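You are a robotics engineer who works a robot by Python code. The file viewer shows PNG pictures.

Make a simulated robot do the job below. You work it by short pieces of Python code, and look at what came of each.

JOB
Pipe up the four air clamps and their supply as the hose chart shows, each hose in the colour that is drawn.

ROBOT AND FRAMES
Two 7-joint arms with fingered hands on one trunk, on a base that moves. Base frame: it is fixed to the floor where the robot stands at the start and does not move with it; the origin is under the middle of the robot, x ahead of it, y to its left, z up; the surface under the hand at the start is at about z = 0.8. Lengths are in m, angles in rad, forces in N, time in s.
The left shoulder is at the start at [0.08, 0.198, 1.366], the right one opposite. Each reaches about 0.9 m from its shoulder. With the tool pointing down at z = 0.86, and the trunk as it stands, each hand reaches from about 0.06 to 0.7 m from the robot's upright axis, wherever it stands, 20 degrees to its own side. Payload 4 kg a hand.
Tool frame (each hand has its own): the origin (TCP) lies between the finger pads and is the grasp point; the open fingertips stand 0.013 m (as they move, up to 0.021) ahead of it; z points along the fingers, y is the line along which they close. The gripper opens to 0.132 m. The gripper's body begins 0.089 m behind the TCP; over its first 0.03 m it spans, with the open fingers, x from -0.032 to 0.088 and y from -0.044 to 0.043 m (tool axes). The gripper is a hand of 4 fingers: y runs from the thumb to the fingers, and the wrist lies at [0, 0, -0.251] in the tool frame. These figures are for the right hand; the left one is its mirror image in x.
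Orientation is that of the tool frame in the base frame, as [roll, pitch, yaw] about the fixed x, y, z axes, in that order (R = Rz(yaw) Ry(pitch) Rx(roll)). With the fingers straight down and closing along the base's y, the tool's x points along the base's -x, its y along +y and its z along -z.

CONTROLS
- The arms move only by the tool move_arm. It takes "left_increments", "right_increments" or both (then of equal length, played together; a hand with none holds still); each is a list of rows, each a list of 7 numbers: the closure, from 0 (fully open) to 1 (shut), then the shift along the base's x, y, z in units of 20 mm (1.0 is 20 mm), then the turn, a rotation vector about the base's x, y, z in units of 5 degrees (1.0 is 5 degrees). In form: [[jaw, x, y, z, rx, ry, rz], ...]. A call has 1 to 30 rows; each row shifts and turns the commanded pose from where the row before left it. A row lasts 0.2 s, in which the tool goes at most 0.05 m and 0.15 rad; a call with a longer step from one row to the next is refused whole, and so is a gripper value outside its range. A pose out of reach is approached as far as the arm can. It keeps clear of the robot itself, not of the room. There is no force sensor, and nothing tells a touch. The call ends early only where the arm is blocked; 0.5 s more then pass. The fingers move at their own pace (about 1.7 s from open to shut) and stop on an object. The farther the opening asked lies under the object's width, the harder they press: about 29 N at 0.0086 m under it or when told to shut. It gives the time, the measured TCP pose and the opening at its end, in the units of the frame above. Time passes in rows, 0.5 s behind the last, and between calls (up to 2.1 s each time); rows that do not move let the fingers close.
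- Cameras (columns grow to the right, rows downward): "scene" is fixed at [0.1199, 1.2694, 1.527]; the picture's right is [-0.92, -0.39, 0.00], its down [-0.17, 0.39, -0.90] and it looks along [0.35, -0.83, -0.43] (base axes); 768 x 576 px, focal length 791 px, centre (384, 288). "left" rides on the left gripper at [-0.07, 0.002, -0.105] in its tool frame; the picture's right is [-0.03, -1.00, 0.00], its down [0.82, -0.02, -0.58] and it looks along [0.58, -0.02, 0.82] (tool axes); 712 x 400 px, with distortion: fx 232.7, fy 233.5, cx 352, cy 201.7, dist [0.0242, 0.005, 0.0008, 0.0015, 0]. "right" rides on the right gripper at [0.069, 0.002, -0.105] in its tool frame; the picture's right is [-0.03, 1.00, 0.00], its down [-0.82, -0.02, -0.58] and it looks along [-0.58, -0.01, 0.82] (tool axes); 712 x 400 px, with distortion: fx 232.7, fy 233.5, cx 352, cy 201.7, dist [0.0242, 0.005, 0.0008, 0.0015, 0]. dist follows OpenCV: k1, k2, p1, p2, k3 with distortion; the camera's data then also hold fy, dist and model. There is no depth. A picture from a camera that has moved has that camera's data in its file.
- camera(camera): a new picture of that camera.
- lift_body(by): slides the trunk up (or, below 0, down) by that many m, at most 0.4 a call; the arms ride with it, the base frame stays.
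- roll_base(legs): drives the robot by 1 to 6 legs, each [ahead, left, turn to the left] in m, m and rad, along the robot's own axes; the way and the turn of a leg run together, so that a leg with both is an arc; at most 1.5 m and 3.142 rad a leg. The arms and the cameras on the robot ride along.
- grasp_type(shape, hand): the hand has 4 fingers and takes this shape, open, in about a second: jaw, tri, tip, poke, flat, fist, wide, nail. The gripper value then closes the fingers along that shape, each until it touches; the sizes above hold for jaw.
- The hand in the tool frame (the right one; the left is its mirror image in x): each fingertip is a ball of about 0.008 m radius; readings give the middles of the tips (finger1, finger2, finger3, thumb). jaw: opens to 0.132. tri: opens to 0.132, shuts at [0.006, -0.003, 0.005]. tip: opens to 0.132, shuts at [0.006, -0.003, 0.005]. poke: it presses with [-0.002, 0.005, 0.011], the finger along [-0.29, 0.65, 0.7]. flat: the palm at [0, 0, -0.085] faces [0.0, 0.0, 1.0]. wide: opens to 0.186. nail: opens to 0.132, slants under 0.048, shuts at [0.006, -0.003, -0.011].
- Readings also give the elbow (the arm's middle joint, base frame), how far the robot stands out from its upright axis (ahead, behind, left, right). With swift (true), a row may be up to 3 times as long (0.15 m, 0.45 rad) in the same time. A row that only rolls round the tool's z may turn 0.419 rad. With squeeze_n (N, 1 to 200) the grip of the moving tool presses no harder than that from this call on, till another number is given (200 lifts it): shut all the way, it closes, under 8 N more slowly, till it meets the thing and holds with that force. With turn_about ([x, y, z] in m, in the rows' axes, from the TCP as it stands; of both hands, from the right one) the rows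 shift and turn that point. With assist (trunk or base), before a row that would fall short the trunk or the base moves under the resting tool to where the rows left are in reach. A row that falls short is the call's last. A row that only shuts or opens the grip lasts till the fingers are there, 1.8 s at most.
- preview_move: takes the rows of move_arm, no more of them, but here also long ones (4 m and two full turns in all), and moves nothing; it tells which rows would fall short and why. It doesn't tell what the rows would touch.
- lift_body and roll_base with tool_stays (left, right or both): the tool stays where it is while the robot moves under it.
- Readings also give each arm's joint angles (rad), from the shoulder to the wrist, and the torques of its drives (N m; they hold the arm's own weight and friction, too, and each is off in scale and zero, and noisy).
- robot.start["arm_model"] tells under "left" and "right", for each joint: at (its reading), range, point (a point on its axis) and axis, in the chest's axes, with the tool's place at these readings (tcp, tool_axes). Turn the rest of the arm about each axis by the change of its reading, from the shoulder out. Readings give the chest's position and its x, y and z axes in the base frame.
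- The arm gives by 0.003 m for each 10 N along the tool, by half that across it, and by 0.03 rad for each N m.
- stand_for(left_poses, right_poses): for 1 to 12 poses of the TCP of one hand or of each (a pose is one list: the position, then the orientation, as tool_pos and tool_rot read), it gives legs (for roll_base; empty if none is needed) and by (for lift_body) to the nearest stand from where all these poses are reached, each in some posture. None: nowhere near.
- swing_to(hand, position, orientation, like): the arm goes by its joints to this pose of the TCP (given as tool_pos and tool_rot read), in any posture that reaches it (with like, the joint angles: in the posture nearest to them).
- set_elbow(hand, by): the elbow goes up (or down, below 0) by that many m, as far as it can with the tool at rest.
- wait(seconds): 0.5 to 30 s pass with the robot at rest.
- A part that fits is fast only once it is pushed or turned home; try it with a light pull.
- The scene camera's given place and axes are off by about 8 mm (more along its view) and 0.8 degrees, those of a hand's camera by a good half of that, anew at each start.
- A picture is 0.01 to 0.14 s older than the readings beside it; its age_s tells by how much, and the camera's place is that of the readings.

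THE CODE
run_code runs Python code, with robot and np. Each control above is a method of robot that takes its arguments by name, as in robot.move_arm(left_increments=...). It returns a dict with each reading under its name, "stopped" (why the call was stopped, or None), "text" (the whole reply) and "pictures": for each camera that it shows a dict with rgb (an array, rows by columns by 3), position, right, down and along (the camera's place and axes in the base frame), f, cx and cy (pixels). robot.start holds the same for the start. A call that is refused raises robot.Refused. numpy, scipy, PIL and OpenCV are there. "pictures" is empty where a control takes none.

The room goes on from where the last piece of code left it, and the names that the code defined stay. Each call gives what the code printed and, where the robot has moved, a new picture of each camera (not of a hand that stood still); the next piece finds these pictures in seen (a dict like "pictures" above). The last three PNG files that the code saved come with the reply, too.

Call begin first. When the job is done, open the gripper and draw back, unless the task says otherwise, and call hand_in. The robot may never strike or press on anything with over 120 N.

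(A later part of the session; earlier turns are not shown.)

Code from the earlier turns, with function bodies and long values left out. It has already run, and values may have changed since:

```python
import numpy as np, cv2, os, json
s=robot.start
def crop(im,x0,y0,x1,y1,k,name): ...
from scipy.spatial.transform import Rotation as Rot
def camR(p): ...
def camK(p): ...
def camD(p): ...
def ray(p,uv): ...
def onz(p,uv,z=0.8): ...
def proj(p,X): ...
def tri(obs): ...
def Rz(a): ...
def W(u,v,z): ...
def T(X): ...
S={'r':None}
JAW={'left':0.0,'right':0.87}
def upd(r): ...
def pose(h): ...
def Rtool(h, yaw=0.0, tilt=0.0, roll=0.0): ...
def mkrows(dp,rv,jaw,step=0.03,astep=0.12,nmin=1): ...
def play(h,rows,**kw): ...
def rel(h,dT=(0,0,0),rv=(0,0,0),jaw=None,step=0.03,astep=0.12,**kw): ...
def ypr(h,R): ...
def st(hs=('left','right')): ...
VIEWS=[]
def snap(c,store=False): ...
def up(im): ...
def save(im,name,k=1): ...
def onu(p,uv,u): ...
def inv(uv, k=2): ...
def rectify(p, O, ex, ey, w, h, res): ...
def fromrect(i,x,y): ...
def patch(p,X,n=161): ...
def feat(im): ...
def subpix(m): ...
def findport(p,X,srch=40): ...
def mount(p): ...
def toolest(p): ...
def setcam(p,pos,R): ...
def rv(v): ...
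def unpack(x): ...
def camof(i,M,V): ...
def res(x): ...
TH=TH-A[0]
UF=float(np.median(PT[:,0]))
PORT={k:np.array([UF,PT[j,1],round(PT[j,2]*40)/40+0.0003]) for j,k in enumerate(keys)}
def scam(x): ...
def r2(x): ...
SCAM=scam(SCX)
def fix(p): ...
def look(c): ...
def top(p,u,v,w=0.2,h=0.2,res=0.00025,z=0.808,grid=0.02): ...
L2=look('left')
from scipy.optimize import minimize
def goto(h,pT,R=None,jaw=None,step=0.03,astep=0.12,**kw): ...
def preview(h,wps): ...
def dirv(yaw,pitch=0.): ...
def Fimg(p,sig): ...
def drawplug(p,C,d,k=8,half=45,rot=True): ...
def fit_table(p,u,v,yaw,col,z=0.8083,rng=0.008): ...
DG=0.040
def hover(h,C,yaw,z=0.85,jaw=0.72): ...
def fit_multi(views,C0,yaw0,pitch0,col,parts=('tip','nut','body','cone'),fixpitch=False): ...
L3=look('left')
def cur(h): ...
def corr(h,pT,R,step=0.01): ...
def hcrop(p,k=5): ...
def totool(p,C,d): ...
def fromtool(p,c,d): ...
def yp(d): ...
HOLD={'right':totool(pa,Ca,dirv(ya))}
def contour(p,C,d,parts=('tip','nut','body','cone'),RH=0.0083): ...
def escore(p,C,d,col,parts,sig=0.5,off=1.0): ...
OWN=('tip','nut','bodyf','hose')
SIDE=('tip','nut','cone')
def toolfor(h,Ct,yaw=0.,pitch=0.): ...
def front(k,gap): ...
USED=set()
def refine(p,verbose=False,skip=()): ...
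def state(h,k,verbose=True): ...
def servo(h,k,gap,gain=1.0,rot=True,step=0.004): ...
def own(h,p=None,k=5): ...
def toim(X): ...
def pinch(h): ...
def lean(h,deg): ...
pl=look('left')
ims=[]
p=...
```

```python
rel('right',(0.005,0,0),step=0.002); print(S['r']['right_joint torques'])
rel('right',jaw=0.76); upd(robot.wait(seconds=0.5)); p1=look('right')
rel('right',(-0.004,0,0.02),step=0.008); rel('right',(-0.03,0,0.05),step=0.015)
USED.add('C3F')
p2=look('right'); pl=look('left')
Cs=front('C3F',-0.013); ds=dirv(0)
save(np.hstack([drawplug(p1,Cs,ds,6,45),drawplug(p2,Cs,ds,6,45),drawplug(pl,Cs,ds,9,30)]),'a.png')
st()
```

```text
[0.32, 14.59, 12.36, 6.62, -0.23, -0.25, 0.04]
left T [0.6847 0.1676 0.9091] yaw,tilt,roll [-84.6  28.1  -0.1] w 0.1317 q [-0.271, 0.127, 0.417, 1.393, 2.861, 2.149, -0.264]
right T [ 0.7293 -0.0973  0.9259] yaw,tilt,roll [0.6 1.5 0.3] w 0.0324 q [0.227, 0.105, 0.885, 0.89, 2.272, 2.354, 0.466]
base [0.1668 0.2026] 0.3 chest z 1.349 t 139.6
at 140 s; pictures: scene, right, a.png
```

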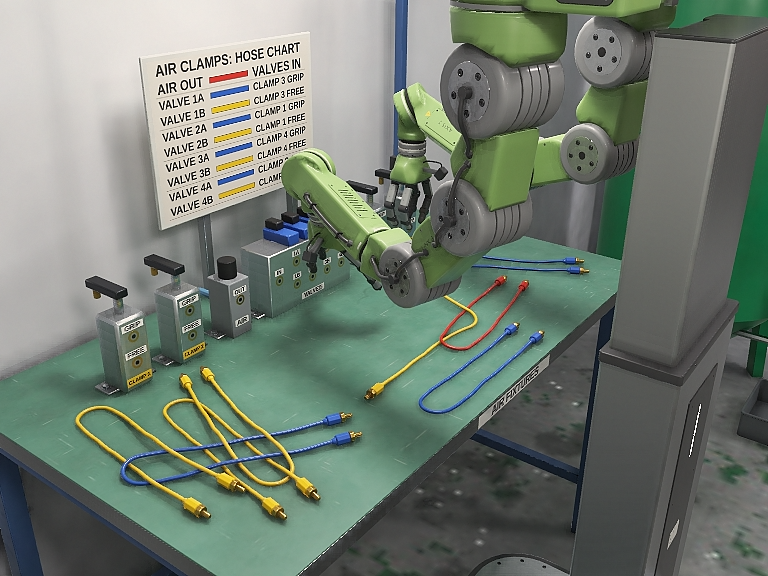

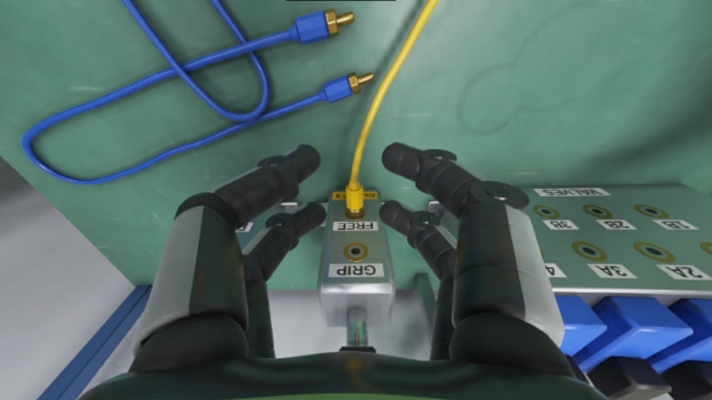

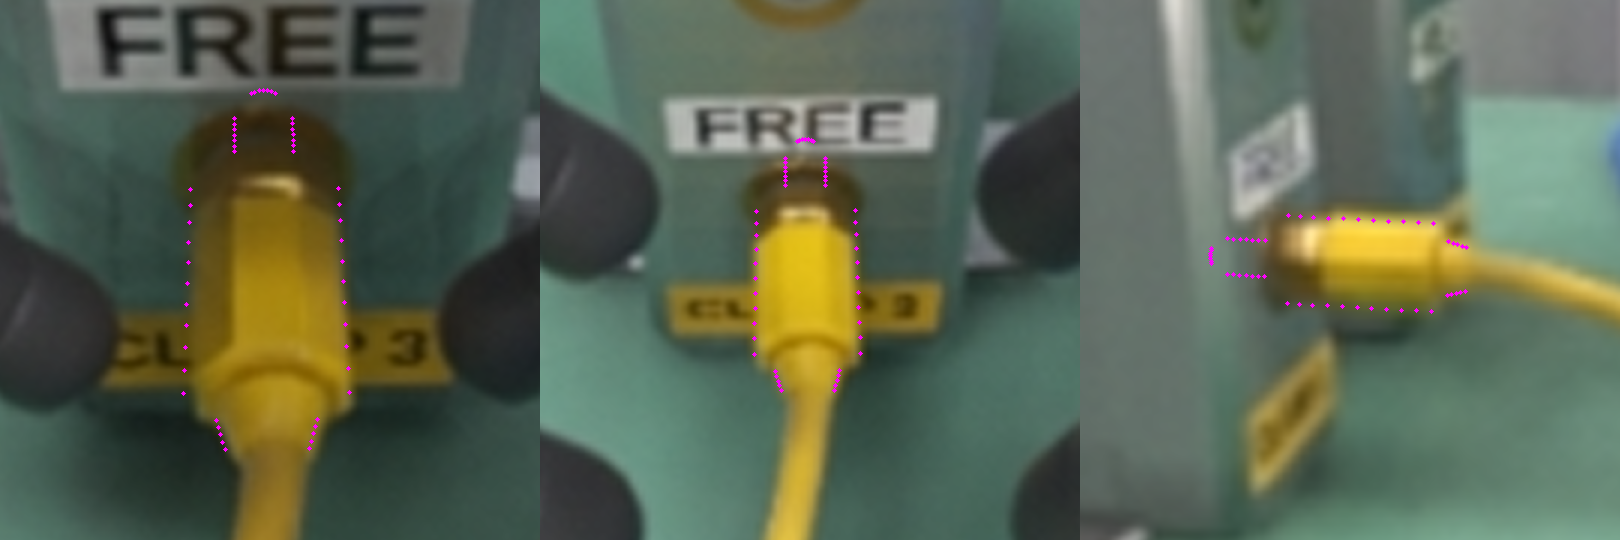

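```python
a_=fix(VIEWS[0])
X=onu(a_,inv((730,181)),UF); print('block top',X)
X2=T(onz(a_,inv((730,168)),X[2])); print('sol front',X2); print('sol top',onu(a_,inv((730,108)),X2[0]))
l_=fix(VIEWS[17]); 
def side(im,k=1): return cv2.resize(im,None,fx=k,fy=k,interpolation=cv2.INTER_CUBIC)
save(rectify(l_,(X2[0],0.115,0.94),(0,-1,0),(0,0,-1),800,400,0.00025),'a.png')
def slip(p,ref):
    k=4; g=lambda q,r0,r1,c0,c1: cv2.resize(q['rgb'][r0:r1,c0:c1].astype('f4'),None,fx=k,fy=k,interpolation=cv2.INTER_CUBIC)
    c=ref['c_rear']; x,y=int(c[0]),int(c[1])
    t=g(ref,y-10,y+10,x-9,x+10); im=g(p,y-18,y+18,x-15,x+16)
    x_,y_,s_=subpix(cv2.matchTemplate(im,t,cv2.TM_CCOEFF_NORMED)); return np.round([x_/k-6,y_/k-8,s_],2)
REF={}
def setref(h,p):
    C,d=fromtool(p,*HOLD[h]); p['c_rear']=proj(p,W(*(C-0.031*d+np.array([0,0,0.004])))); REF[h]=p
def fit_own(h,p,col):
    sg=-1 if h=='right' else 1; c0,d0=HOLD[h]
    def mk(x):
        d=np.array([sg,np.tan(np.radians(x[2])),-0.022]); d/=np.linalg.norm(d)
        cx=c0[0]+x[0]/1000; return np.array([cx,c0[1]+x[1]/1000,0.0053-0.022*(abs(cx)-0.018)]),d
    f=lambda x,sig,off:-escore(p,*fromtool(p,*mk(x)),col,OWN,sig,off)
    x=min(([a,b,0] for a in np.arange(-4,4.1,1) for b in np.arange(-3,3.1,1)),key=lambda x:f(x,1.0,1.5)); x=np.array(x,float)
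    for sig,off in [(0.8,1.3),(0.5,1.0)]:
        r=minimize(f,x,args=(sig,off),method='Nelder-Mead',options=dict(initial_simplex=np.r_[[x],x+np.diag([.7,.7,2.])],xatol=0.03,fatol=1e-4)); x=r.x
    return mk(x),-r.fun
def aim(h,u,v,yaw,col,z=0.8078,jaw=0.72,rng=0.008):
    C=np.array([u,v,z]); hover(h,C,yaw,0.86,jaw); upd(robot.wait(seconds=0.5))
    p=look(h); C,y2,s_=fit_table(p,u,v,yaw,col,z,rng); print('fit',C,round(y2,1),round(s_,2))
    G=C-DG*dirv(y2); corr(h,(G[0],G[1],0.84+z-0.8078),Rtool(h,y2)); p=look(h)
    C,y2,s_=fit_table(p,C[0],C[1],y2,col,z,0.002); print('fit',C,round(y2,1),round(s_,2))
    return C,y2,s_,drawplug(p,C,dirv(y2),4,60)
def grab(h,C,yaw,col,lift=0.04):
    G=C-(DG-0.0005)*dirv(yaw); dz=C[2]-0.8078; R=Rtool(h,yaw)
    corr(h,(G[0],G[1],0.822+dz),R); q,Rc,p=corr(h,(G[0],G[1],0.8145+dz),R,0.004)
    if q[2]>0.816+dz: rel(h,(0,0,-0.002)); q,Rc,p=cur(h)
    print('grasp at',q,'want',G[:2])
    HOLD[h]=totool(p,C,dirv(yaw))
    rel(h,jaw=0.86); rel(h,jaw=1.0); upd(robot.wait(seconds=0.5))
    rel(h,(0,0,lift),step=0.008); p=look(h)
    HOLD[h],s_=fit_own(h,p,col); setref(h,p); print('hold',HOLD[h],round(s_,2),S['r'][h+'_fingertips'])
    return own(h,p,4)
def inspect(h,col,o=None):
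    o=o or ('left' if h=='right' else 'right')
    p=refine(look(h)); q=refine(look(o)); C,d=fromtool(p,*HOLD[h]); t0_=C+0.013*d
    Cf,yf,pf,s_=fit_multi([p,q],C,*yp(d),col,parts=[OWN,SIDE]); df=dirv(yf,pf)
    print('inspect: tip change mm',((Cf+0.013*df-t0_)*1000).round(1),'yaw,pitch',np.round(yp(d),1),'->',round(yf,1),round(pf,1),'score',round(s_,2),'slip',slip(p,REF[h]))
    HOLD[h]=totool(p,Cf,df); setref(h,p); print('hold',HOLD[h])
    return np.hstack([drawplug(p,Cf,df,5,48),drawplug(q,Cf,df,8,30)])
goto('right',(0.62,-0.1,0.95),Rtool('right'))
goto('left',(0.58,0.3,0.92),Rtool('left'),jaw=0.72)
goto('left',(0.52,0.33,0.90),Rtool('left',60))
pl=look('left'); save(top(look('scene'),0.55,0.2,1.3,0.55,0.001,z=0.805,grid=0.1),'b.png'); st()
```

```text
block top [0.8056 0.1401 0.9354]
sol front [0.8139 0.1399 0.9354]
sol top [0.8139 0.1403 0.9551]
left T [0.5205 0.3293 0.9004] yaw,tilt,roll [59.9  0.  -0. ] w 0.0361 q [-0.271, -0.45, 0.592, 1.855, 2.033, 2.653, 1.773]
right T [ 0.6212 -0.0997  0.948 ] yaw,tilt,roll [-0.2 -0.2 -0.1] w 0.0324 q [0.286, -0.36, 1.15, 1.159, 2.117, 2.546, 0.274]
base [0.1668 0.2026] 0.3 chest z 1.3697 t 146.4
at 146 s; pictures: scene, right, left, a.png, b.png
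```

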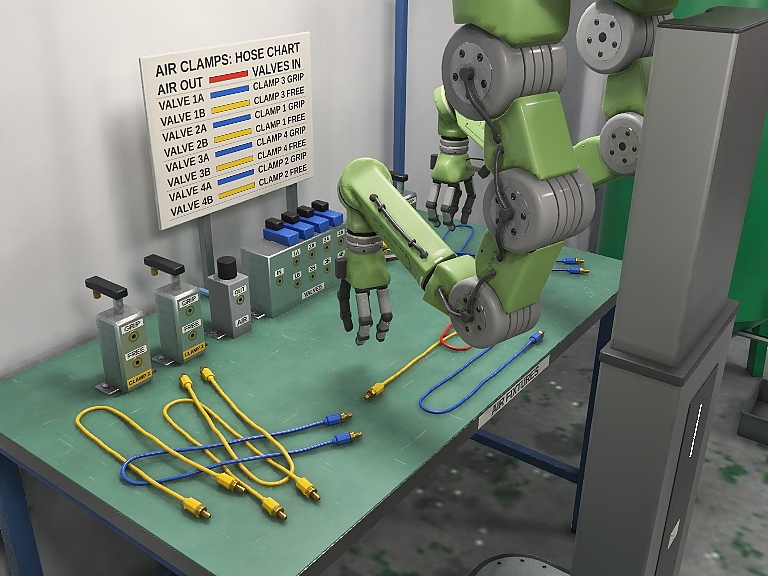

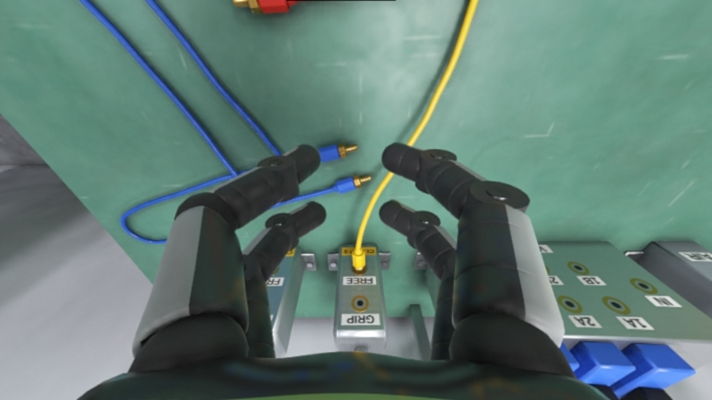

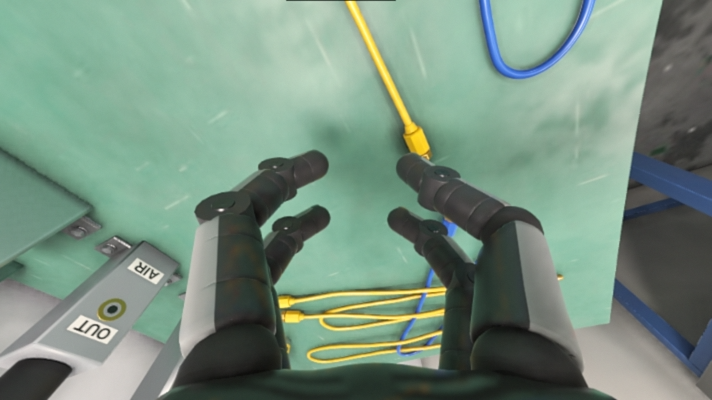

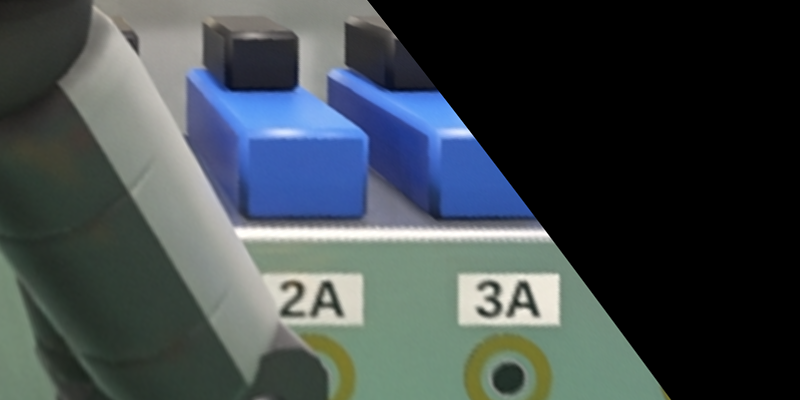

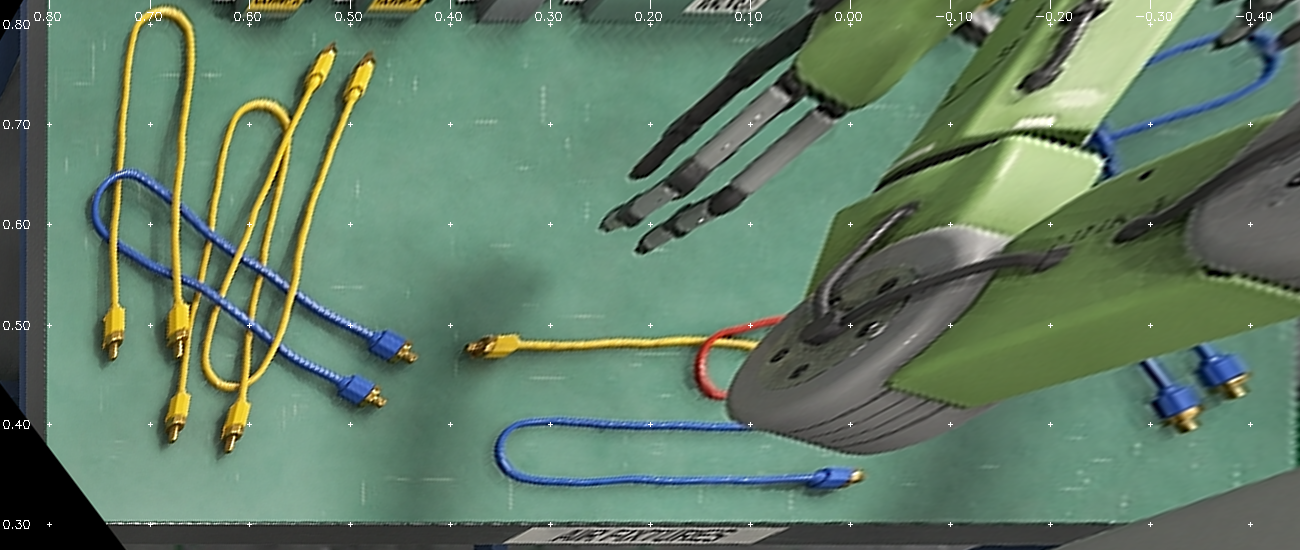

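```python
C,yw,s_,im1=aim('left',0.476,0.373,91,'y')
if s_>0.3:
    im2=grab('left',C,yw,'y'); save(np.hstack([im1,im2[20:500]]),'a.png')
else: save(im1,'a.png')
st('left'); print(S['r']['left_elbow'])
```

```text
fit [0.4728 0.3732 0.8078] 91.5 0.58
fit [0.472  0.3737 0.8078] 91.7 0.59
grasp at [0.4749 0.3356 0.8152] want [0.4731 0.3342]
hold (array([ 0.038 , -0.0017,  0.0049]), array([ 0.9998,  0.0032, -0.022 ])) 0.49 [[-0.018, 0.0081, 0.0064], [0.0177, 0.0118, 0.0044], [0.0177, -0.0135, 0.005], [-0.0181, -0.0076, 0.0064]]
left T [0.475  0.3356 0.8538] yaw,tilt,roll [91.5  0.2 -0.1] w 0.0013 q [-0.293, -0.449, 0.265, 2.063, 2.231, 2.396, 2.543]
base [0.1668 0.2026] 0.3 chest z 1.3703 t 155.5
[0.2873, 0.3592, 1.0483]
at 156 s; pictures: scene, left, a.png
```

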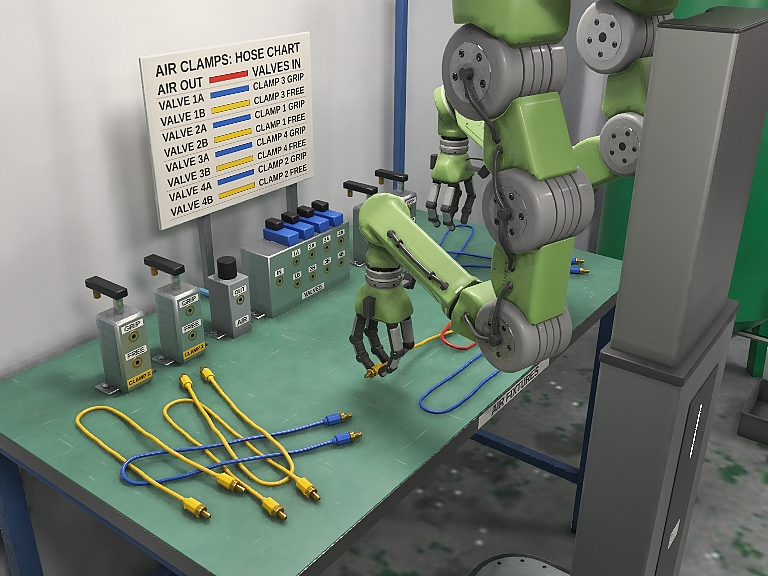

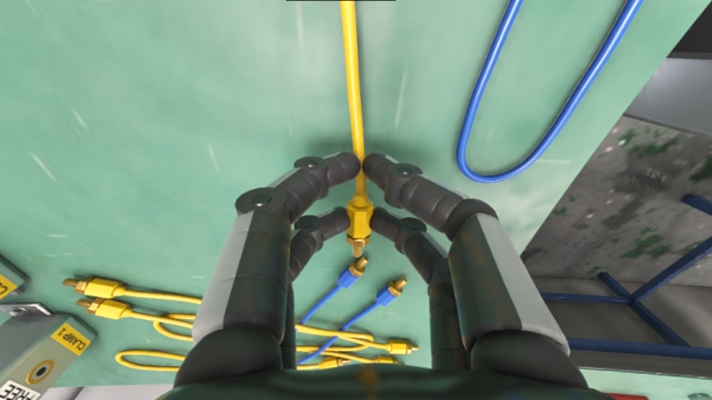

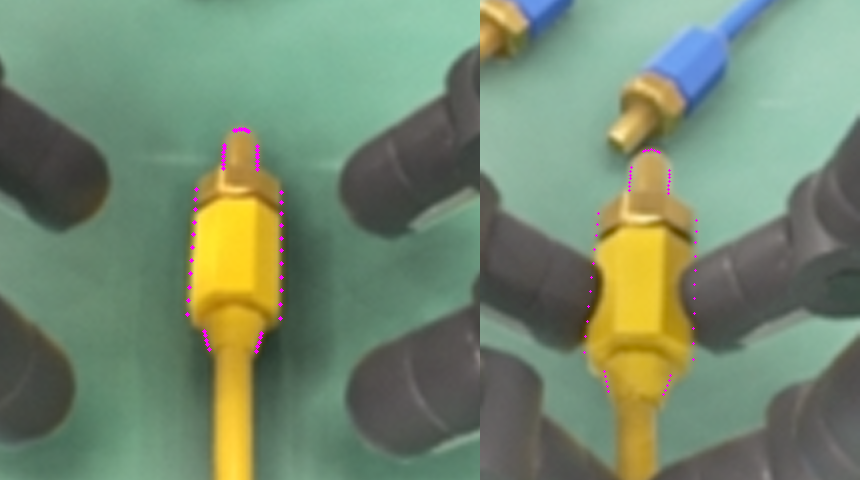

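```python
goto('left',(0.58,0.31,0.89),Rtool('left',55))
goto('left',(0.67,0.2,0.89),Rtool('left',0))
goto('right',(0.66,0.02,0.93),Rtool('right',45,8),jaw=0.3)
goto('right',(0.69,0.06,0.90),Rtool('right',90,15))
upd(robot.wait(seconds=0.5))
save(inspect('left','y'),'a.png'); st()
```

```text
inspect: tip change mm [-0.8  0.1  0.7] yaw,pitch [0.1 1.1] -> 0.2 3.1 score 0.37 slip [-0.05  0.12  0.82]
hold (array([ 0.0372, -0.0018,  0.0046]), array([ 0.9984,  0.0007, -0.0569]))
left T [0.6693 0.2006 0.893 ] yaw,tilt,roll [ 0.2 -0.2  0. ] w 0.0013 q [-0.454, 0.202, 0.419, 1.246, 2.244, 2.382, 1.124]
right T [0.6908 0.0582 0.9   ] yaw,tilt,roll [90.2 15.8  0.1] w 0.0926 q [0.044, -0.105, 0.939, 0.937, 2.632, 2.218, -0.77]
base [0.1668 0.2026] 0.3 chest z 1.3696 t 163.9
at 164 s; pictures: scene, right, left, a.png
```

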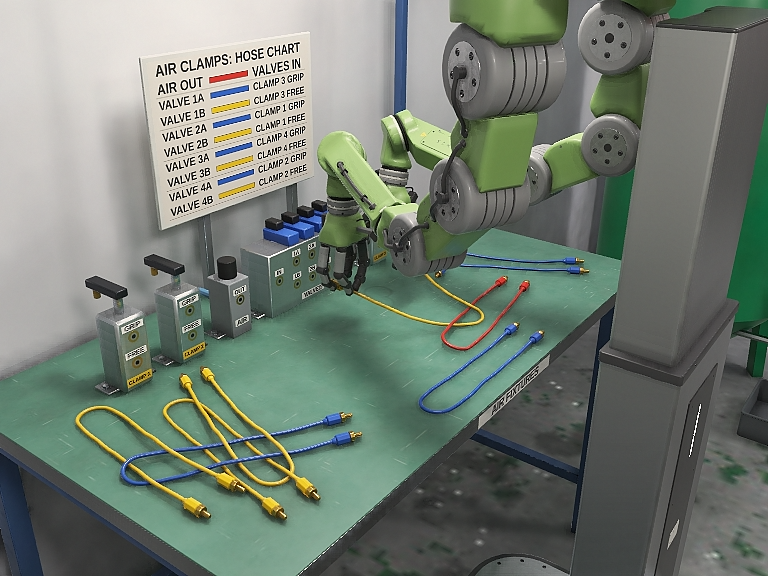

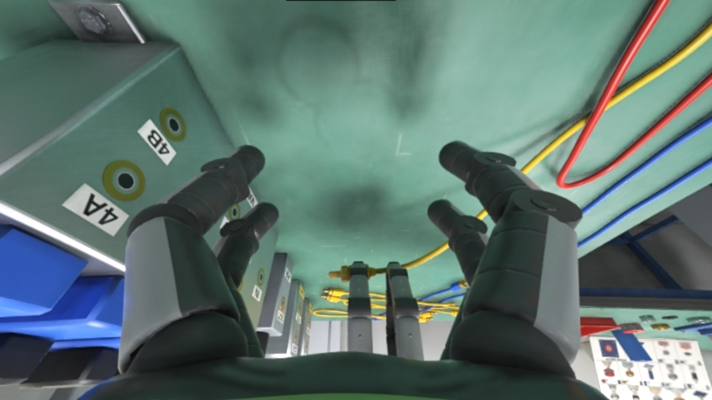

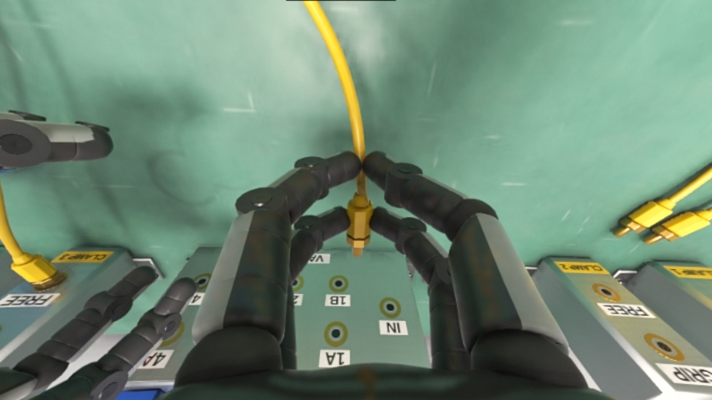

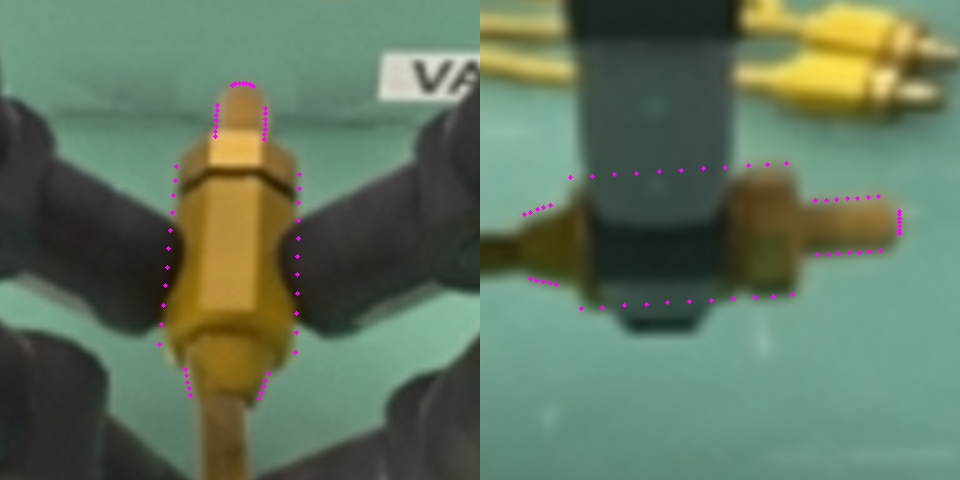

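```python
_contour0=contour
def contour(p,C,d,parts=('tip','nut','body','cone'),RH=0.0083):
    X,N,K=_contour0(p,C,d,parts,RH)
    if 'bodyr' in parts:
        X2,N2,K2=_contour0(p,C-0.0183*d,d,('bodyf',),RH); X=np.vstack([X,X2]);N=np.vstack([N,N2]);K=np.r_[K,K2]
    return X,N,K
OWN=('tip','nut','bodyf','bodyr','cone')
inspect('left','y')
PITCH={'left':0.,'right':0.}
def setpitch(h,mx=2.0):
    c,d=HOLD[h]; PITCH[h]=float(np.clip(-np.degrees(np.arcsin(d[2]))+0.5,0,mx))
def servo(h,k,gap,gain=1.0,rot=True,step=0.004,last=None):
    p,C,d,e=last or state(h,k,False); pT,R=toolfor(h,front(k,gap),0,PITCH[h]); pT=pT-np.array([0,0,0.013*np.sin(np.radians(PITCH[h]))])
    if rot: dp=W(*pT)-p['tp']; r_=Rot.from_matrix(R@p['R'].T).as_rotvec()
    else: dp=W(*((np.array([-gap,0,0])-e)*[1,gain,gain])); r_=np.zeros(3)
    play(h,mkrows(dp,r_,JAW[h],step,0.05)); return state(h,k,False)
def log(h,tag,s4):
    p,C,d,e=s4; sl=slip(p,REF[h]); tq=S['r'][h+'_joint torques']
    print('%-6s tip'%tag,(e*1000).round(1),'yp',np.round(yp(d),1),'slip',sl,'tq',tq[1],tq[5]); return sl
def approach(h,k):
    setpitch(h); pT,R=toolfor(h,front(k,0.035),0,PITCH[h])
    p0=T(pose(h)[0])
    if not goto(h,(min(p0[0],pT[0]),pT[1],max(p0[2],pT[2]+0.02)),R): return None
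    if not goto(h,pT,R,step=0.015): return None
    s4=servo(h,k,0.02); log(h,'20',s4)
    for g in (0.012,0.006,0.0025):
        s4=servo(h,k,g,0.7,False,last=s4); sl=log(h,str(g),s4)
    if np.hypot(*s4[3][1:])>0.0011:
        s4=servo(h,k,0.0015,0.6,False,last=s4); sl=log(h,'again',s4)
    if max(abs(sl[:2]))>0.8: print('plug moved in hand'); return None
    return s4
def push(h,k,s4,ims):
    cmd=s4[3][0]; ims.append(own(h,s4[0],3))
    for i,dx in enumerate([0.004,0.004,0.004,0.003,0.003,0.002,0.002,0.002,0.002,0.002]):
        rel(h,(dx,0,0),step=0.002); cmd+=dx; prev=s4[3][0]; s4=state(h,k,False); sl=log(h,'c%.1f'%(cmd*1000),s4)
        depth=s4[3][0]+sl[1]/1.2/1000
        if i==1:
            ims.append(own(h,s4[0],3))
            if depth<0.002: print('BLOCKED at the face'); rel(h,(-0.01,0,0),step=0.003); return False
        if max(abs(sl[:2]))>4.5: print('SLIPPING'); ims.append(own(h,s4[0],3)); rel(h,(-(cmd-s4[3][0])+0.001,0,0),step=0.003); return False
        if depth>0.0115 and cmd>0.0205 and s4[3][0]-prev<0.0012: break
    ims.append(own(h,s4[0],3)); d0=s4[3][0]; back=cmd-d0+0.005
    rel(h,(-back,0,0),step=0.002); s5=state(h,k,False); sl=log(h,'pull',s5); ims.append(own(h,s5[0],3))
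    rel(h,(0.0045,0,0),step=0.002)
    ok=depth>0.0115 and s5[3][0]>d0-0.0032
    print('depth',round(depth*1000,1),'OK' if ok else 'NOT SURE'); return ok
def release(h,k,ims,jaw=0.78):
    rel(h,jaw=jaw); upd(robot.wait(seconds=0.5))
    rel(h,(-0.004,0,0.02),step=0.008); rel(h,(-0.03,0,0.045),step=0.015); USED.add(k)
    p=refine(look(h)); ims.append(drawplug(p,front(k,-0.013),dirv(0),5,39))
def insert(h,k):
    ims=[]; s4=approach(h,k); ok=False
    if s4:
        ok=push(h,k,s4,ims)
        if ok: release(h,k,ims)
    else: ims.append(own(h,None,3))
    save(np.hstack(ims),'a.png'); return ok
insert('left','1B')
```

```text
inspect: tip change mm [-0. -0. -0.] yaw,pitch [0.2 3.1] -> 0.3 2.5 score 0.37 slip [-0.01  0.    1.  ]
hold (array([ 0.0372, -0.0017,  0.0045]), array([ 0.9989, -0.0017, -0.0467]))
20     tip [-21.8   0.2   0.6] yp [-0.4  1.9] slip [ 0.22 -0.13  0.81] tq 15.05 -0.39
0.012  tip [-11.5   0.   -0.4] yp [-0.4  1.9] slip [ 0.08 -0.06  0.79] tq 15.06 -0.25
0.006  tip [-5.8  0.5  1. ] yp [-0.4  1.9] slip [ 0.13 -0.09  0.76] tq 16.26 -0.41
0.0025 tip [-2.1  0.3 -0.4] yp [-0.4  2. ] slip [ 0.14 -0.33  0.69] tq 15.52 -0.13
c1.9   tip [ 1.3 -0.1  0.7] yp [-0.4  1.9] slip [ 0.17 -0.07  0.7 ] tq 15.71 -0.17
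c5.9   tip [ 3.6 -0.  -0.3] yp [-0.4  1.9] slip [ 0.24 -0.46  0.66] tq 17.79 -1.16
c9.9   tip [ 6.8  0.1 -0.4] yp [-0.3  2.1] slip [ 0.31 -0.78  0.67] tq 19.01 -2.19
c12.9  tip [ 7.5  0.1 -1. ] yp [-0.3  2. ] slip [ 0.24 -1.59  0.64] tq 20.78 -4.35
c15.9  tip [ 8.6 -0.  -0.6] yp [-0.2  1.9] slip [ 0.22 -1.35  0.63] tq 21.94 -5.11
c17.9  tip [ 8.9 -0.1 -1.2] yp [-0.2  1.7] slip [ 0.46 -1.56  0.73] tq 23.43 -6.53
c19.9  tip [ 9.3 -0.3 -1.7] yp [-0.1  1.7] slip [ 0.61 -2.08  0.7 ] tq 24.35 -8.07
c21.9  tip [ 9.5 -0.4 -1.9] yp [-0.1  1.6] slip [ 0.71 -2.62  0.7 ] tq 25.4 -8.68
c23.9  tip [14.2 -0.5 -0.2] yp [-0.1  1.8] slip [ 0.53 -1.9   0.59] tq 22.78 -7.53
c25.9  tip [14.4 -0.4 -0.5] yp [-0.1  1.7] slip [ 0.52 -1.82  0.63] tq 24.69 -8.11
pull   tip [13.1 -0.1  1.1] yp [-0.4  2.4] slip [ 0.45 -0.32  0.63] tq 13.84 1.58
depth 12.9 OK
at 183 s; pictures: scene, left, a.png
```

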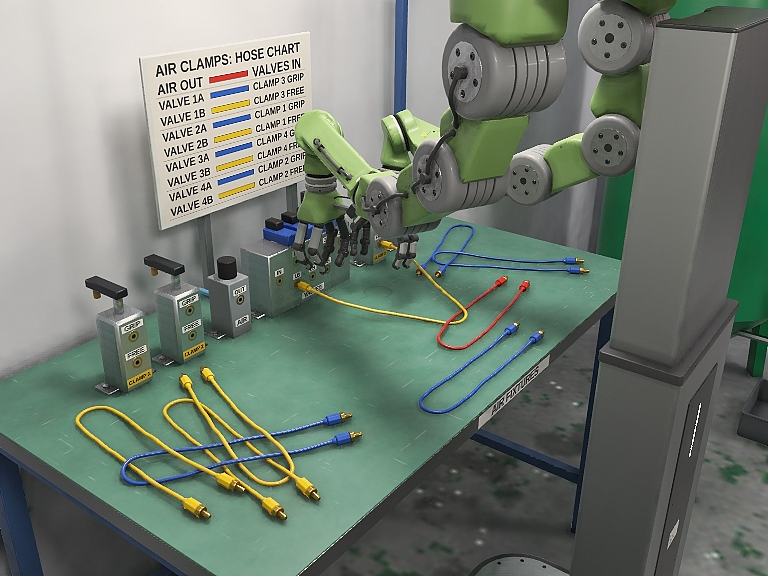

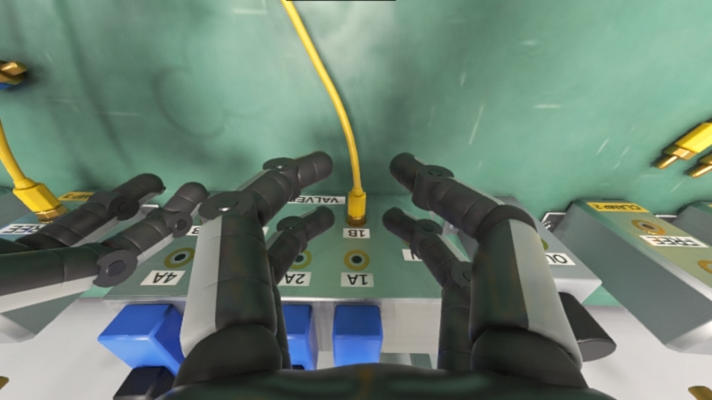

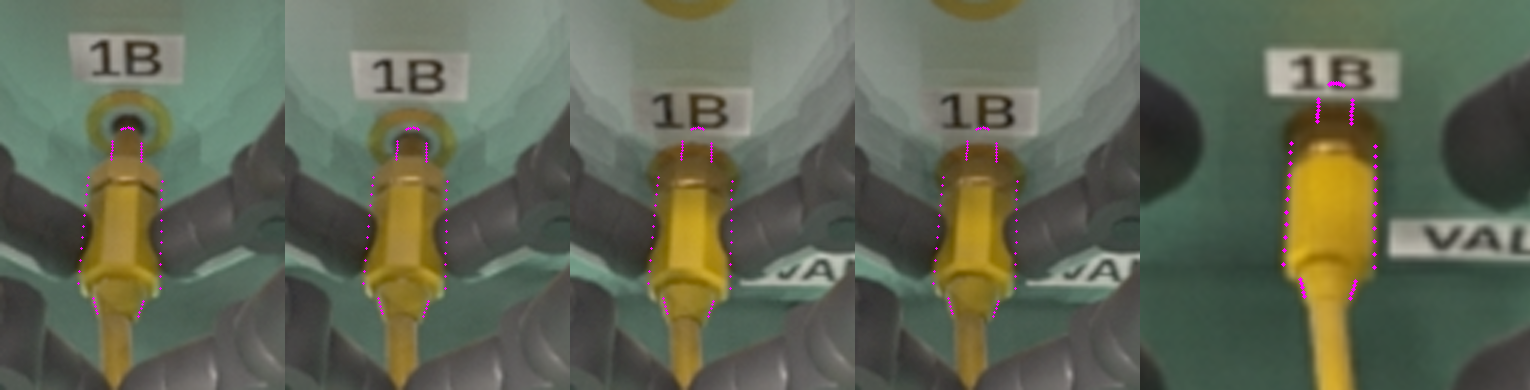

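```python
print('right front leg foot',T(onz(SCAM,(573,531),0.0)),T(onz(SCAM,(589,537),0.0)))
goto('right',(0.62,0.0,0.95),Rtool('right',45,5)); goto('right',(0.56,-0.05,0.96),Rtool('right',0))
goto('left',(0.60,0.3,0.94),Rtool('left',0),jaw=0.72); goto('left',(0.55,0.45,0.93),Rtool('left',-60))
def base(u,v,**kw):
    b=S['r']['robot x, y, heading']; d=Rz(-b[2])@(W(u,v,0)-np.array([b[0],b[1],0]))
    r=upd(robot.roll_base(legs=[[float(d[0]),float(d[1]),0.0]],**kw)); b=r['robot x, y, heading']; print('base',T([b[0],b[1],0])[:2],round(np.degrees(b[2]-TH),1))
pr=look('right'); save(top(pr,0.6,0.0,0.7,0.45,0.0008,z=0.805,grid=0.05),'a.png'); st()
```

```text
right front leg foot [ 0.3708 -0.413   0.    ] [ 0.3259 -0.4176  0.    ]
left T [0.5492 0.4531 0.9312] yaw,tilt,roll [-60.1   0.4   0.1] w 0.0379 q [0.168, -0.637, 1.072, 1.484, 2.189, 2.464, -0.611]
right T [ 0.5596 -0.0495  0.9595] yaw,tilt,roll [ 0.6 -0.  -0. ] w 0.0926 q [0.187, -0.609, 1.119, 1.484, 2.044, 2.641, 0.286]
base [0.1668 0.2026] 0.3 chest z 1.3861 t 190.7
at 191 s; pictures: scene, right, left, a.png
```

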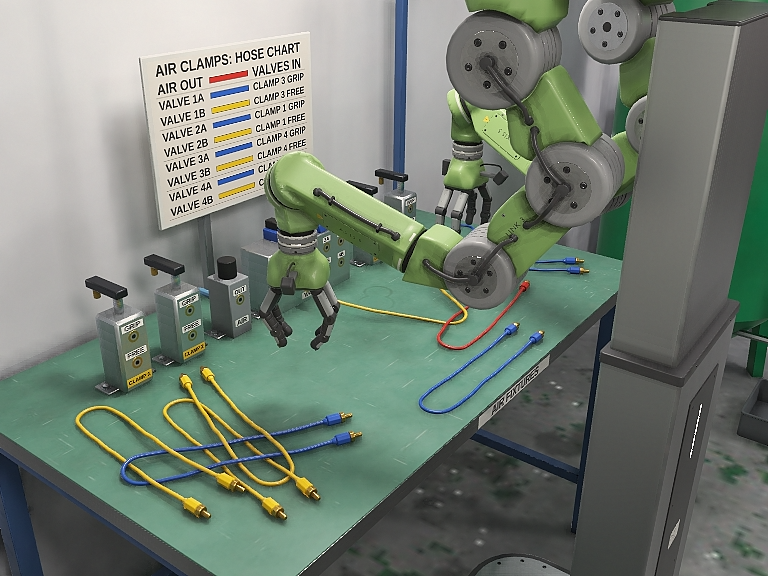

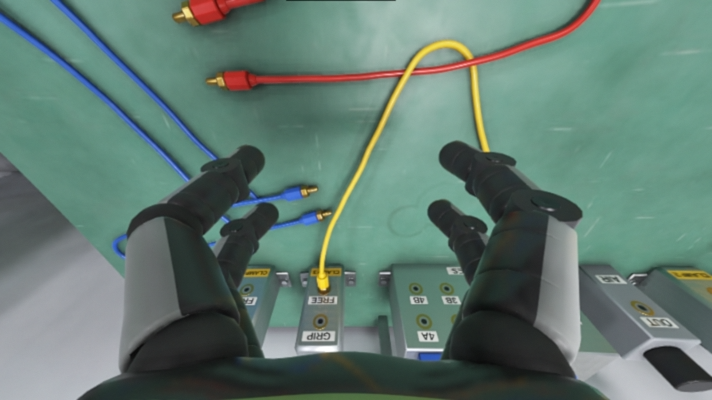

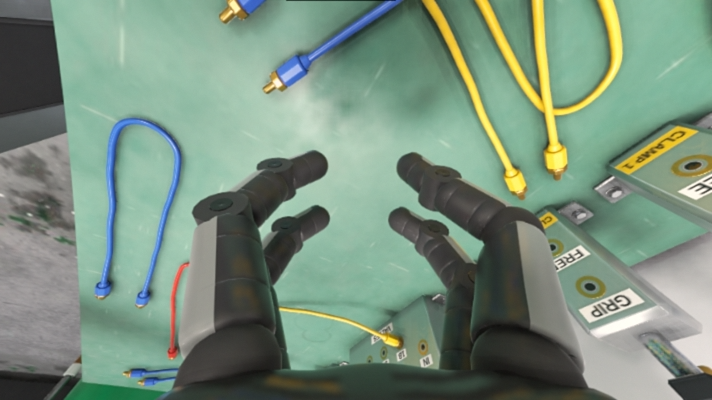

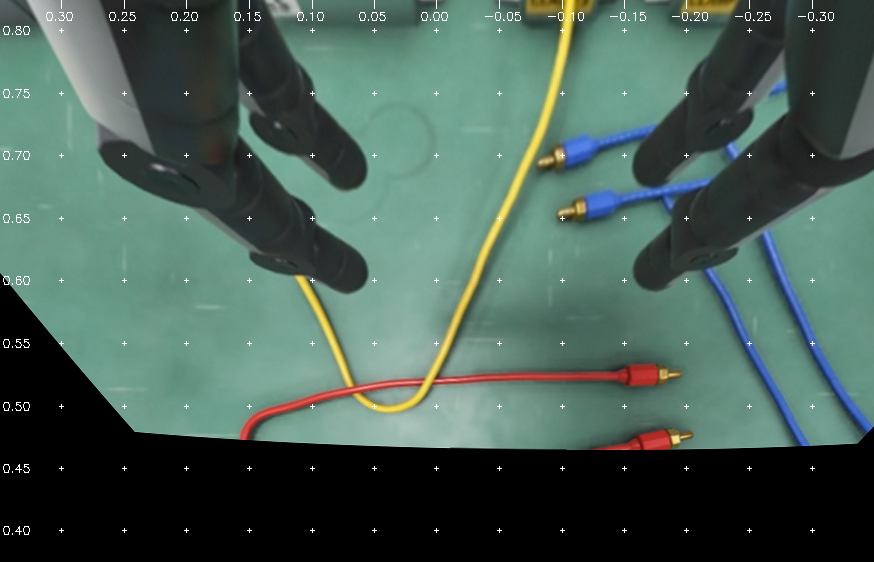

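```python
base(0.15,0.40)
goto('left',(0.53,0.68,0.90),Rtool('left',-120))
preview('left',[((0.52,0.683,0.86),Rtool('left',-172)),((0.52,0.683,0.815),Rtool('left',-172))])
goto('left',(0.53,0.683,0.88),Rtool('left',-172)); upd(robot.wait(seconds=0.5))
pl=look('left'); save(top(pl,0.50,0.68,0.2,0.2,0.0003,z=0.808,grid=0.02),'a.png'); st()
```

```text
base [0.1561 0.3959] 0.5
4 every row is in reach
left fingertips at the last pose, as now bent (base frame): [[0.698, 0.551, 0.808], [0.663, 0.556, 0.808], [0.657, 0.504, 0.808], [0.693, 0.5, 0.808]]
left T [0.531  0.6831 0.8792] yaw,tilt,roll [-171.9    0.3   -0. ] w 0.0379 q [0.281, -0.686, 1.182, 1.218, 2.405, 2.129, -2.454]
right T [0.5417 0.1433 0.9594] yaw,tilt,roll [ 0.6 -0.  -0. ] w 0.0926 q [0.187, -0.616, 1.136, 1.478, 2.035, 2.651, 0.278]
base [0.156  0.3962] 0.5 chest z 1.3829 t 198.1
at 198 s; pictures: scene, right, left, a.png
```

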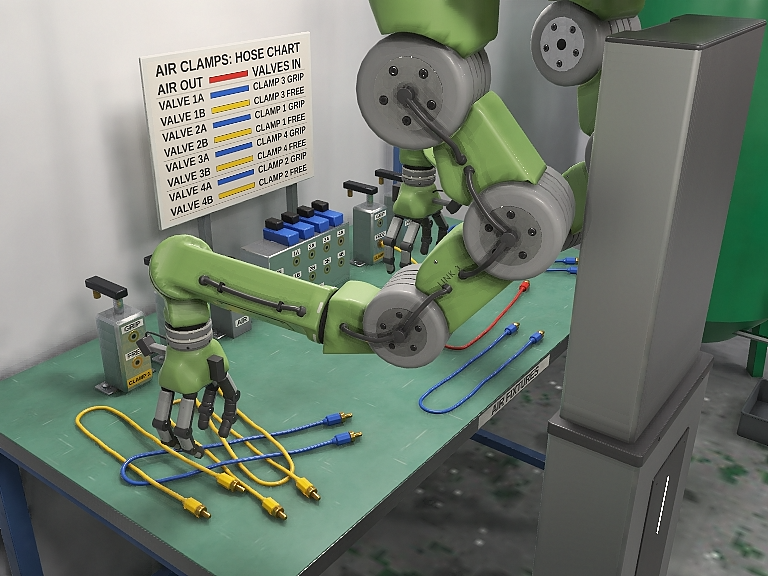

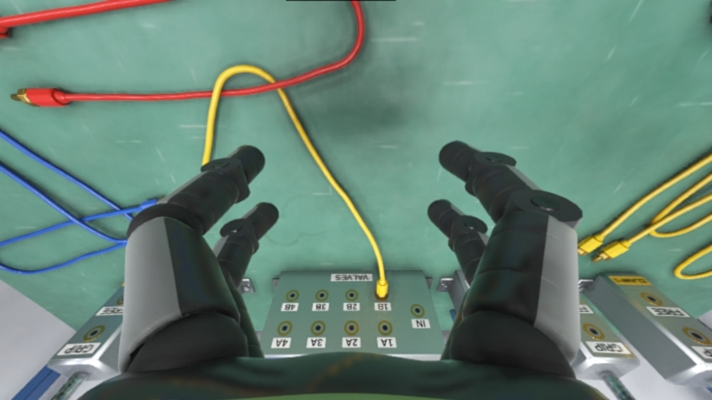

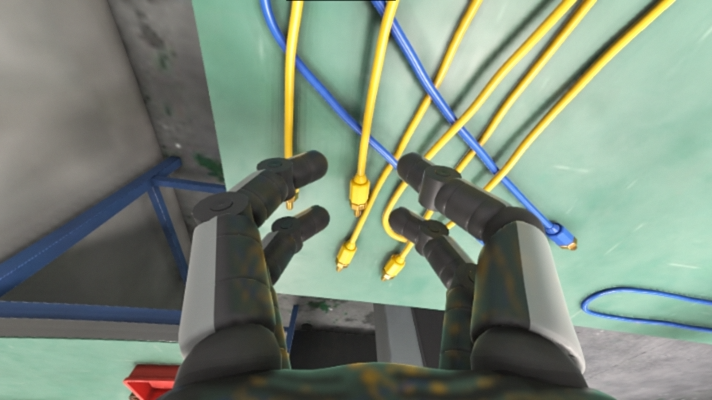

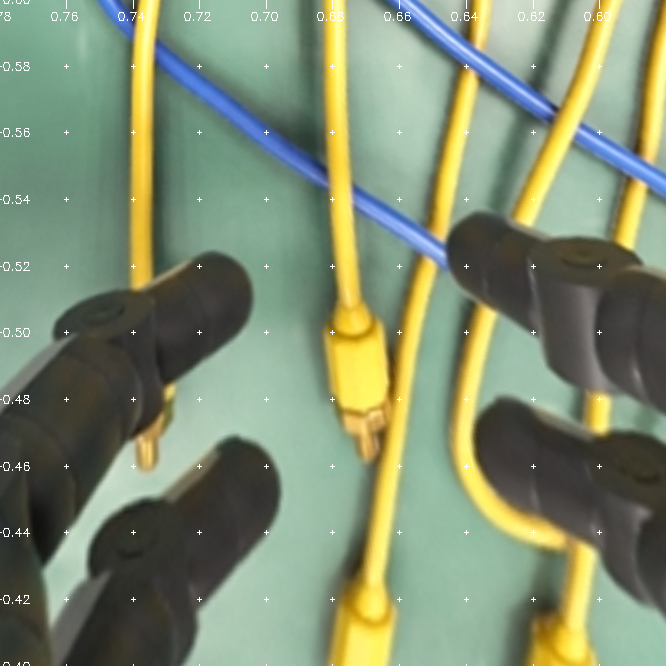

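```python
ALL=('tip','nut','body','cone')
X,e=tri([(pl,proj(pl,W(0.462,0.6695,0.808))),(L2,proj(L2,W(0.464,0.6745,0.805)))]); print(T(X),e)
Cf,yf,pf,s_=fit_multi([pl,L2,L3],np.array([0.476,0.671,0.809]),-172,0,'y',parts=ALL); print(Cf,yf,pf,s_)
save(np.hstack([drawplug(q,Cf,dirv(yf,pf),6,45) for q in (pl,L2,L3)]),'a.png')
```

```text
[0.4642 0.6699 0.8105] [array([ 0.0789, -0.0966]), array([ 0.2142, -0.1363])]
[0.4768 0.6737 0.8102] -174.7398501848024 -10.005549047670286 0.44373744438009766
at 198 s; pictures: a.png
```

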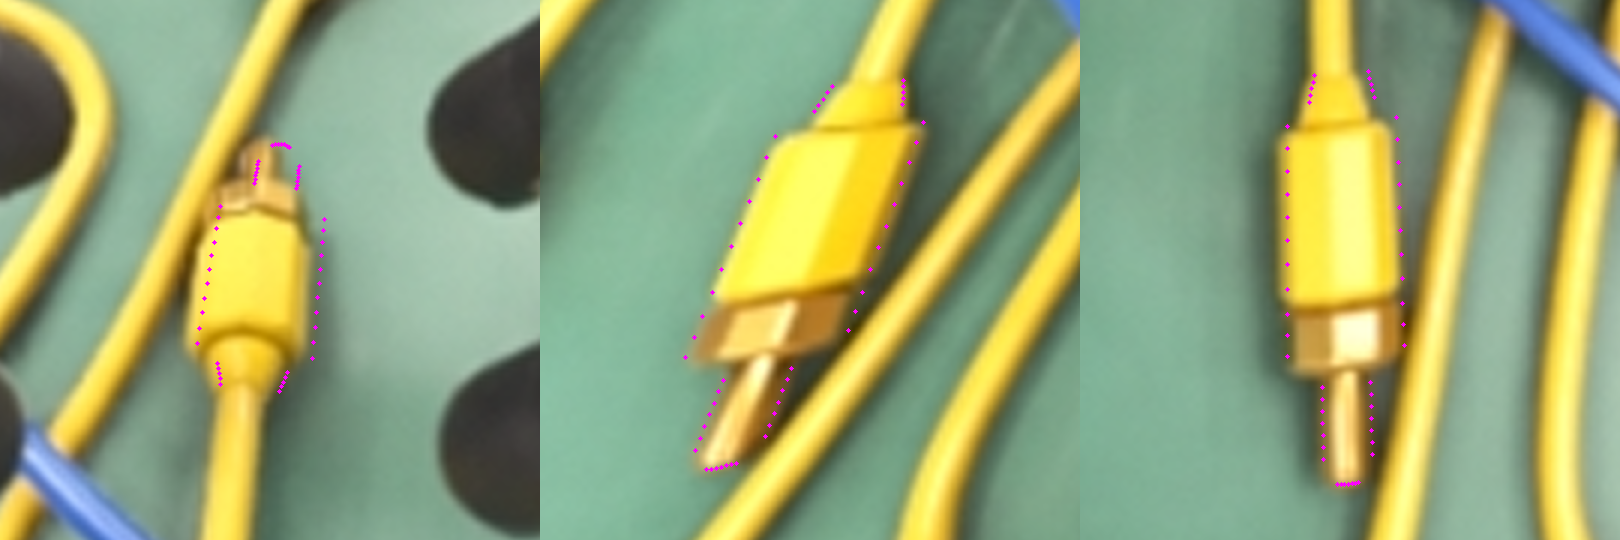

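```python
def portcheck(h):
    p=look(h); out=[]
    for k,X in PORT.items():
        if k in USED: continue
        d=T(p['position'])-X; L=np.linalg.norm(d)
        if -d[0]/L<0.3 or L>0.5: continue
        r=findport(p,X,48)
        if r and r[1]>0.8 and r[2]>0.9: out.append((k,((r[0]-X)[1:]*1000).round(1)))
    print(h,out)
portcheck('right')
save(top(look('scene'),0.50,0.68,0.2,0.2,0.0004,z=0.81,grid=0.02),'a.png')
s_old=dict(s['pictures']['scene']); s_old['cam']='scene'
save(top(fix(s_old),0.50,0.68,0.2,0.2,0.0004,z=0.81,grid=0.02),'b.png')
```

```text
right [('C2G', array([-0.2, -0.3])), ('IN', array([-0.4, -0.3])), ('1A', array([-0.4, -0.1])), ('2A', array([-0.3, -0. ])), ('2B', array([-0.4, -0.3])), ('3A', array([-0.5,  0.1])), ('3B', array([-0.7, -0.3])), ('4A', array([-0.5,  0.1])), ('4B', array([-0.4, -0.2]))]
at 198 s; pictures: a.png, b.png
```

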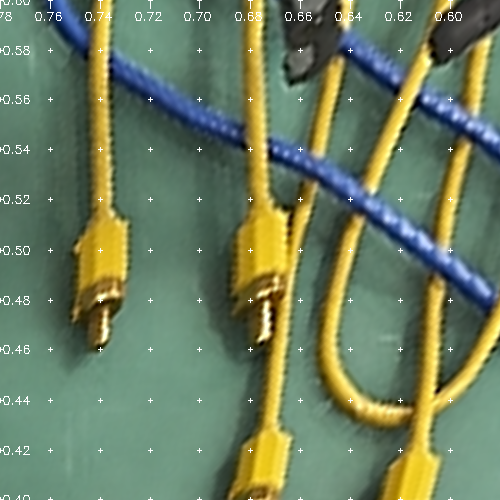

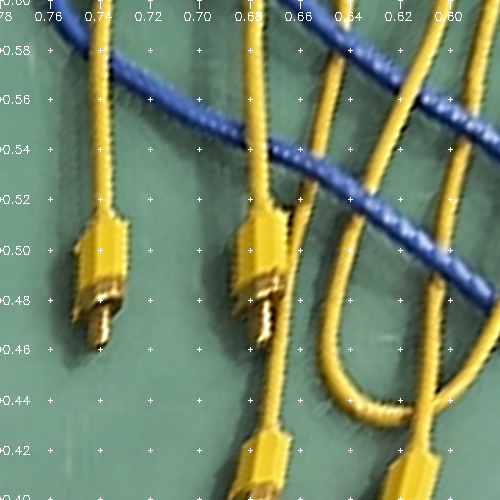

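```python
def fit_pitch(p,C0,yaw,pitch,col,rng=0.003,parts=('tip','nut','body','cone')):
    f=lambda x,sig,off:-escore(p,C0+np.array([x[0],x[1],0])/1000,dirv(yaw+x[2],pitch),col,parts,sig,off)
    g=np.arange(-rng*1000,rng*1000+.1,1.5); x=np.array(min(([a,b,c] for a in g for b in g for c in (-5,0,5)),key=lambda x:f(x,1.0,1.5)),float)
    for sig,off in [(0.8,1.3),(0.5,1.0)]:
        r=minimize(f,x,args=(sig,off),method='Nelder-Mead',options=dict(initial_simplex=np.r_[[x],x+np.diag([1,1,2.])],xatol=0.03,fatol=1e-4)); x=r.x
    return C0+np.array([x[0],x[1],0])/1000,yaw+x[2],-r.fun
def tcp_for(h,C,yaw,pitch,tilt,upz=0.002,back=0.0215):
    R=Rtool(h,yaw,tilt); P_=C-back*dirv(yaw,pitch)+np.array([0,0,upz]); return T(W(*P_)-R@pinch(h)),R
Cg=np.array([0.4768,0.6715,0.8100]); Cg,yg,s_=fit_pitch(pl,Cg,-174,-10,'y'); print(Cg,yg,s_)
G,R=tcp_for('left',Cg,yg,-10,-10)
goto('left',G+[0,0,0.025],R,jaw=0.79); upd(robot.wait(seconds=0.5))
p=look('left'); Cg,yg,s_=fit_pitch(p,Cg,yg,-10,'y'); print(Cg,yg,s_); i1=drawplug(p,Cg,dirv(yg,-10),5,55)
G,R=tcp_for('left',Cg,yg,-10,-10)
corr('left',G+[0,0,0.008],R); q,Rc,p=corr('left',G,R,0.004); print(q,G,S['r']['left_joint torques'])
save(np.hstack([i1,drawplug(p,Cg,dirv(yg,-10),5,55)]),'a.png')
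```

```text
[0.4768 0.6716 0.81  ] -173.82072977894234 0.4854111520988142
STOPPED: stopped in row 2 (left hand): the arm was blocked (arm near the robot's body); the commanded pose is now the measured one
SHORT left 0.0232 0.126 ["left joints allow a turn about the tool's z of: [0.349, -5.76]", "stopped in row 2 (left hand): the arm was blocked (arm near the robot's body); the commanded pose is now the measured one"]
[0.4787 0.6722 0.81  ] -173.25388585285526 0.5013849905885067
STOPPED: stopped in row 3 (left hand): the arm was blocked (arm near the robot's body); the commanded pose is now the measured one
STOPPED: stopped in row 7 (left hand): the arm was blocked (arm near the robot's body); the commanded pose is now the measured one
[0.5189 0.6779 0.8403] [0.5164 0.6767 0.8238] [0.07, 3.37, 8.0, 5.28, 0.07, -0.33, 0.08]
at 203 s; pictures: scene, left, a.png
```

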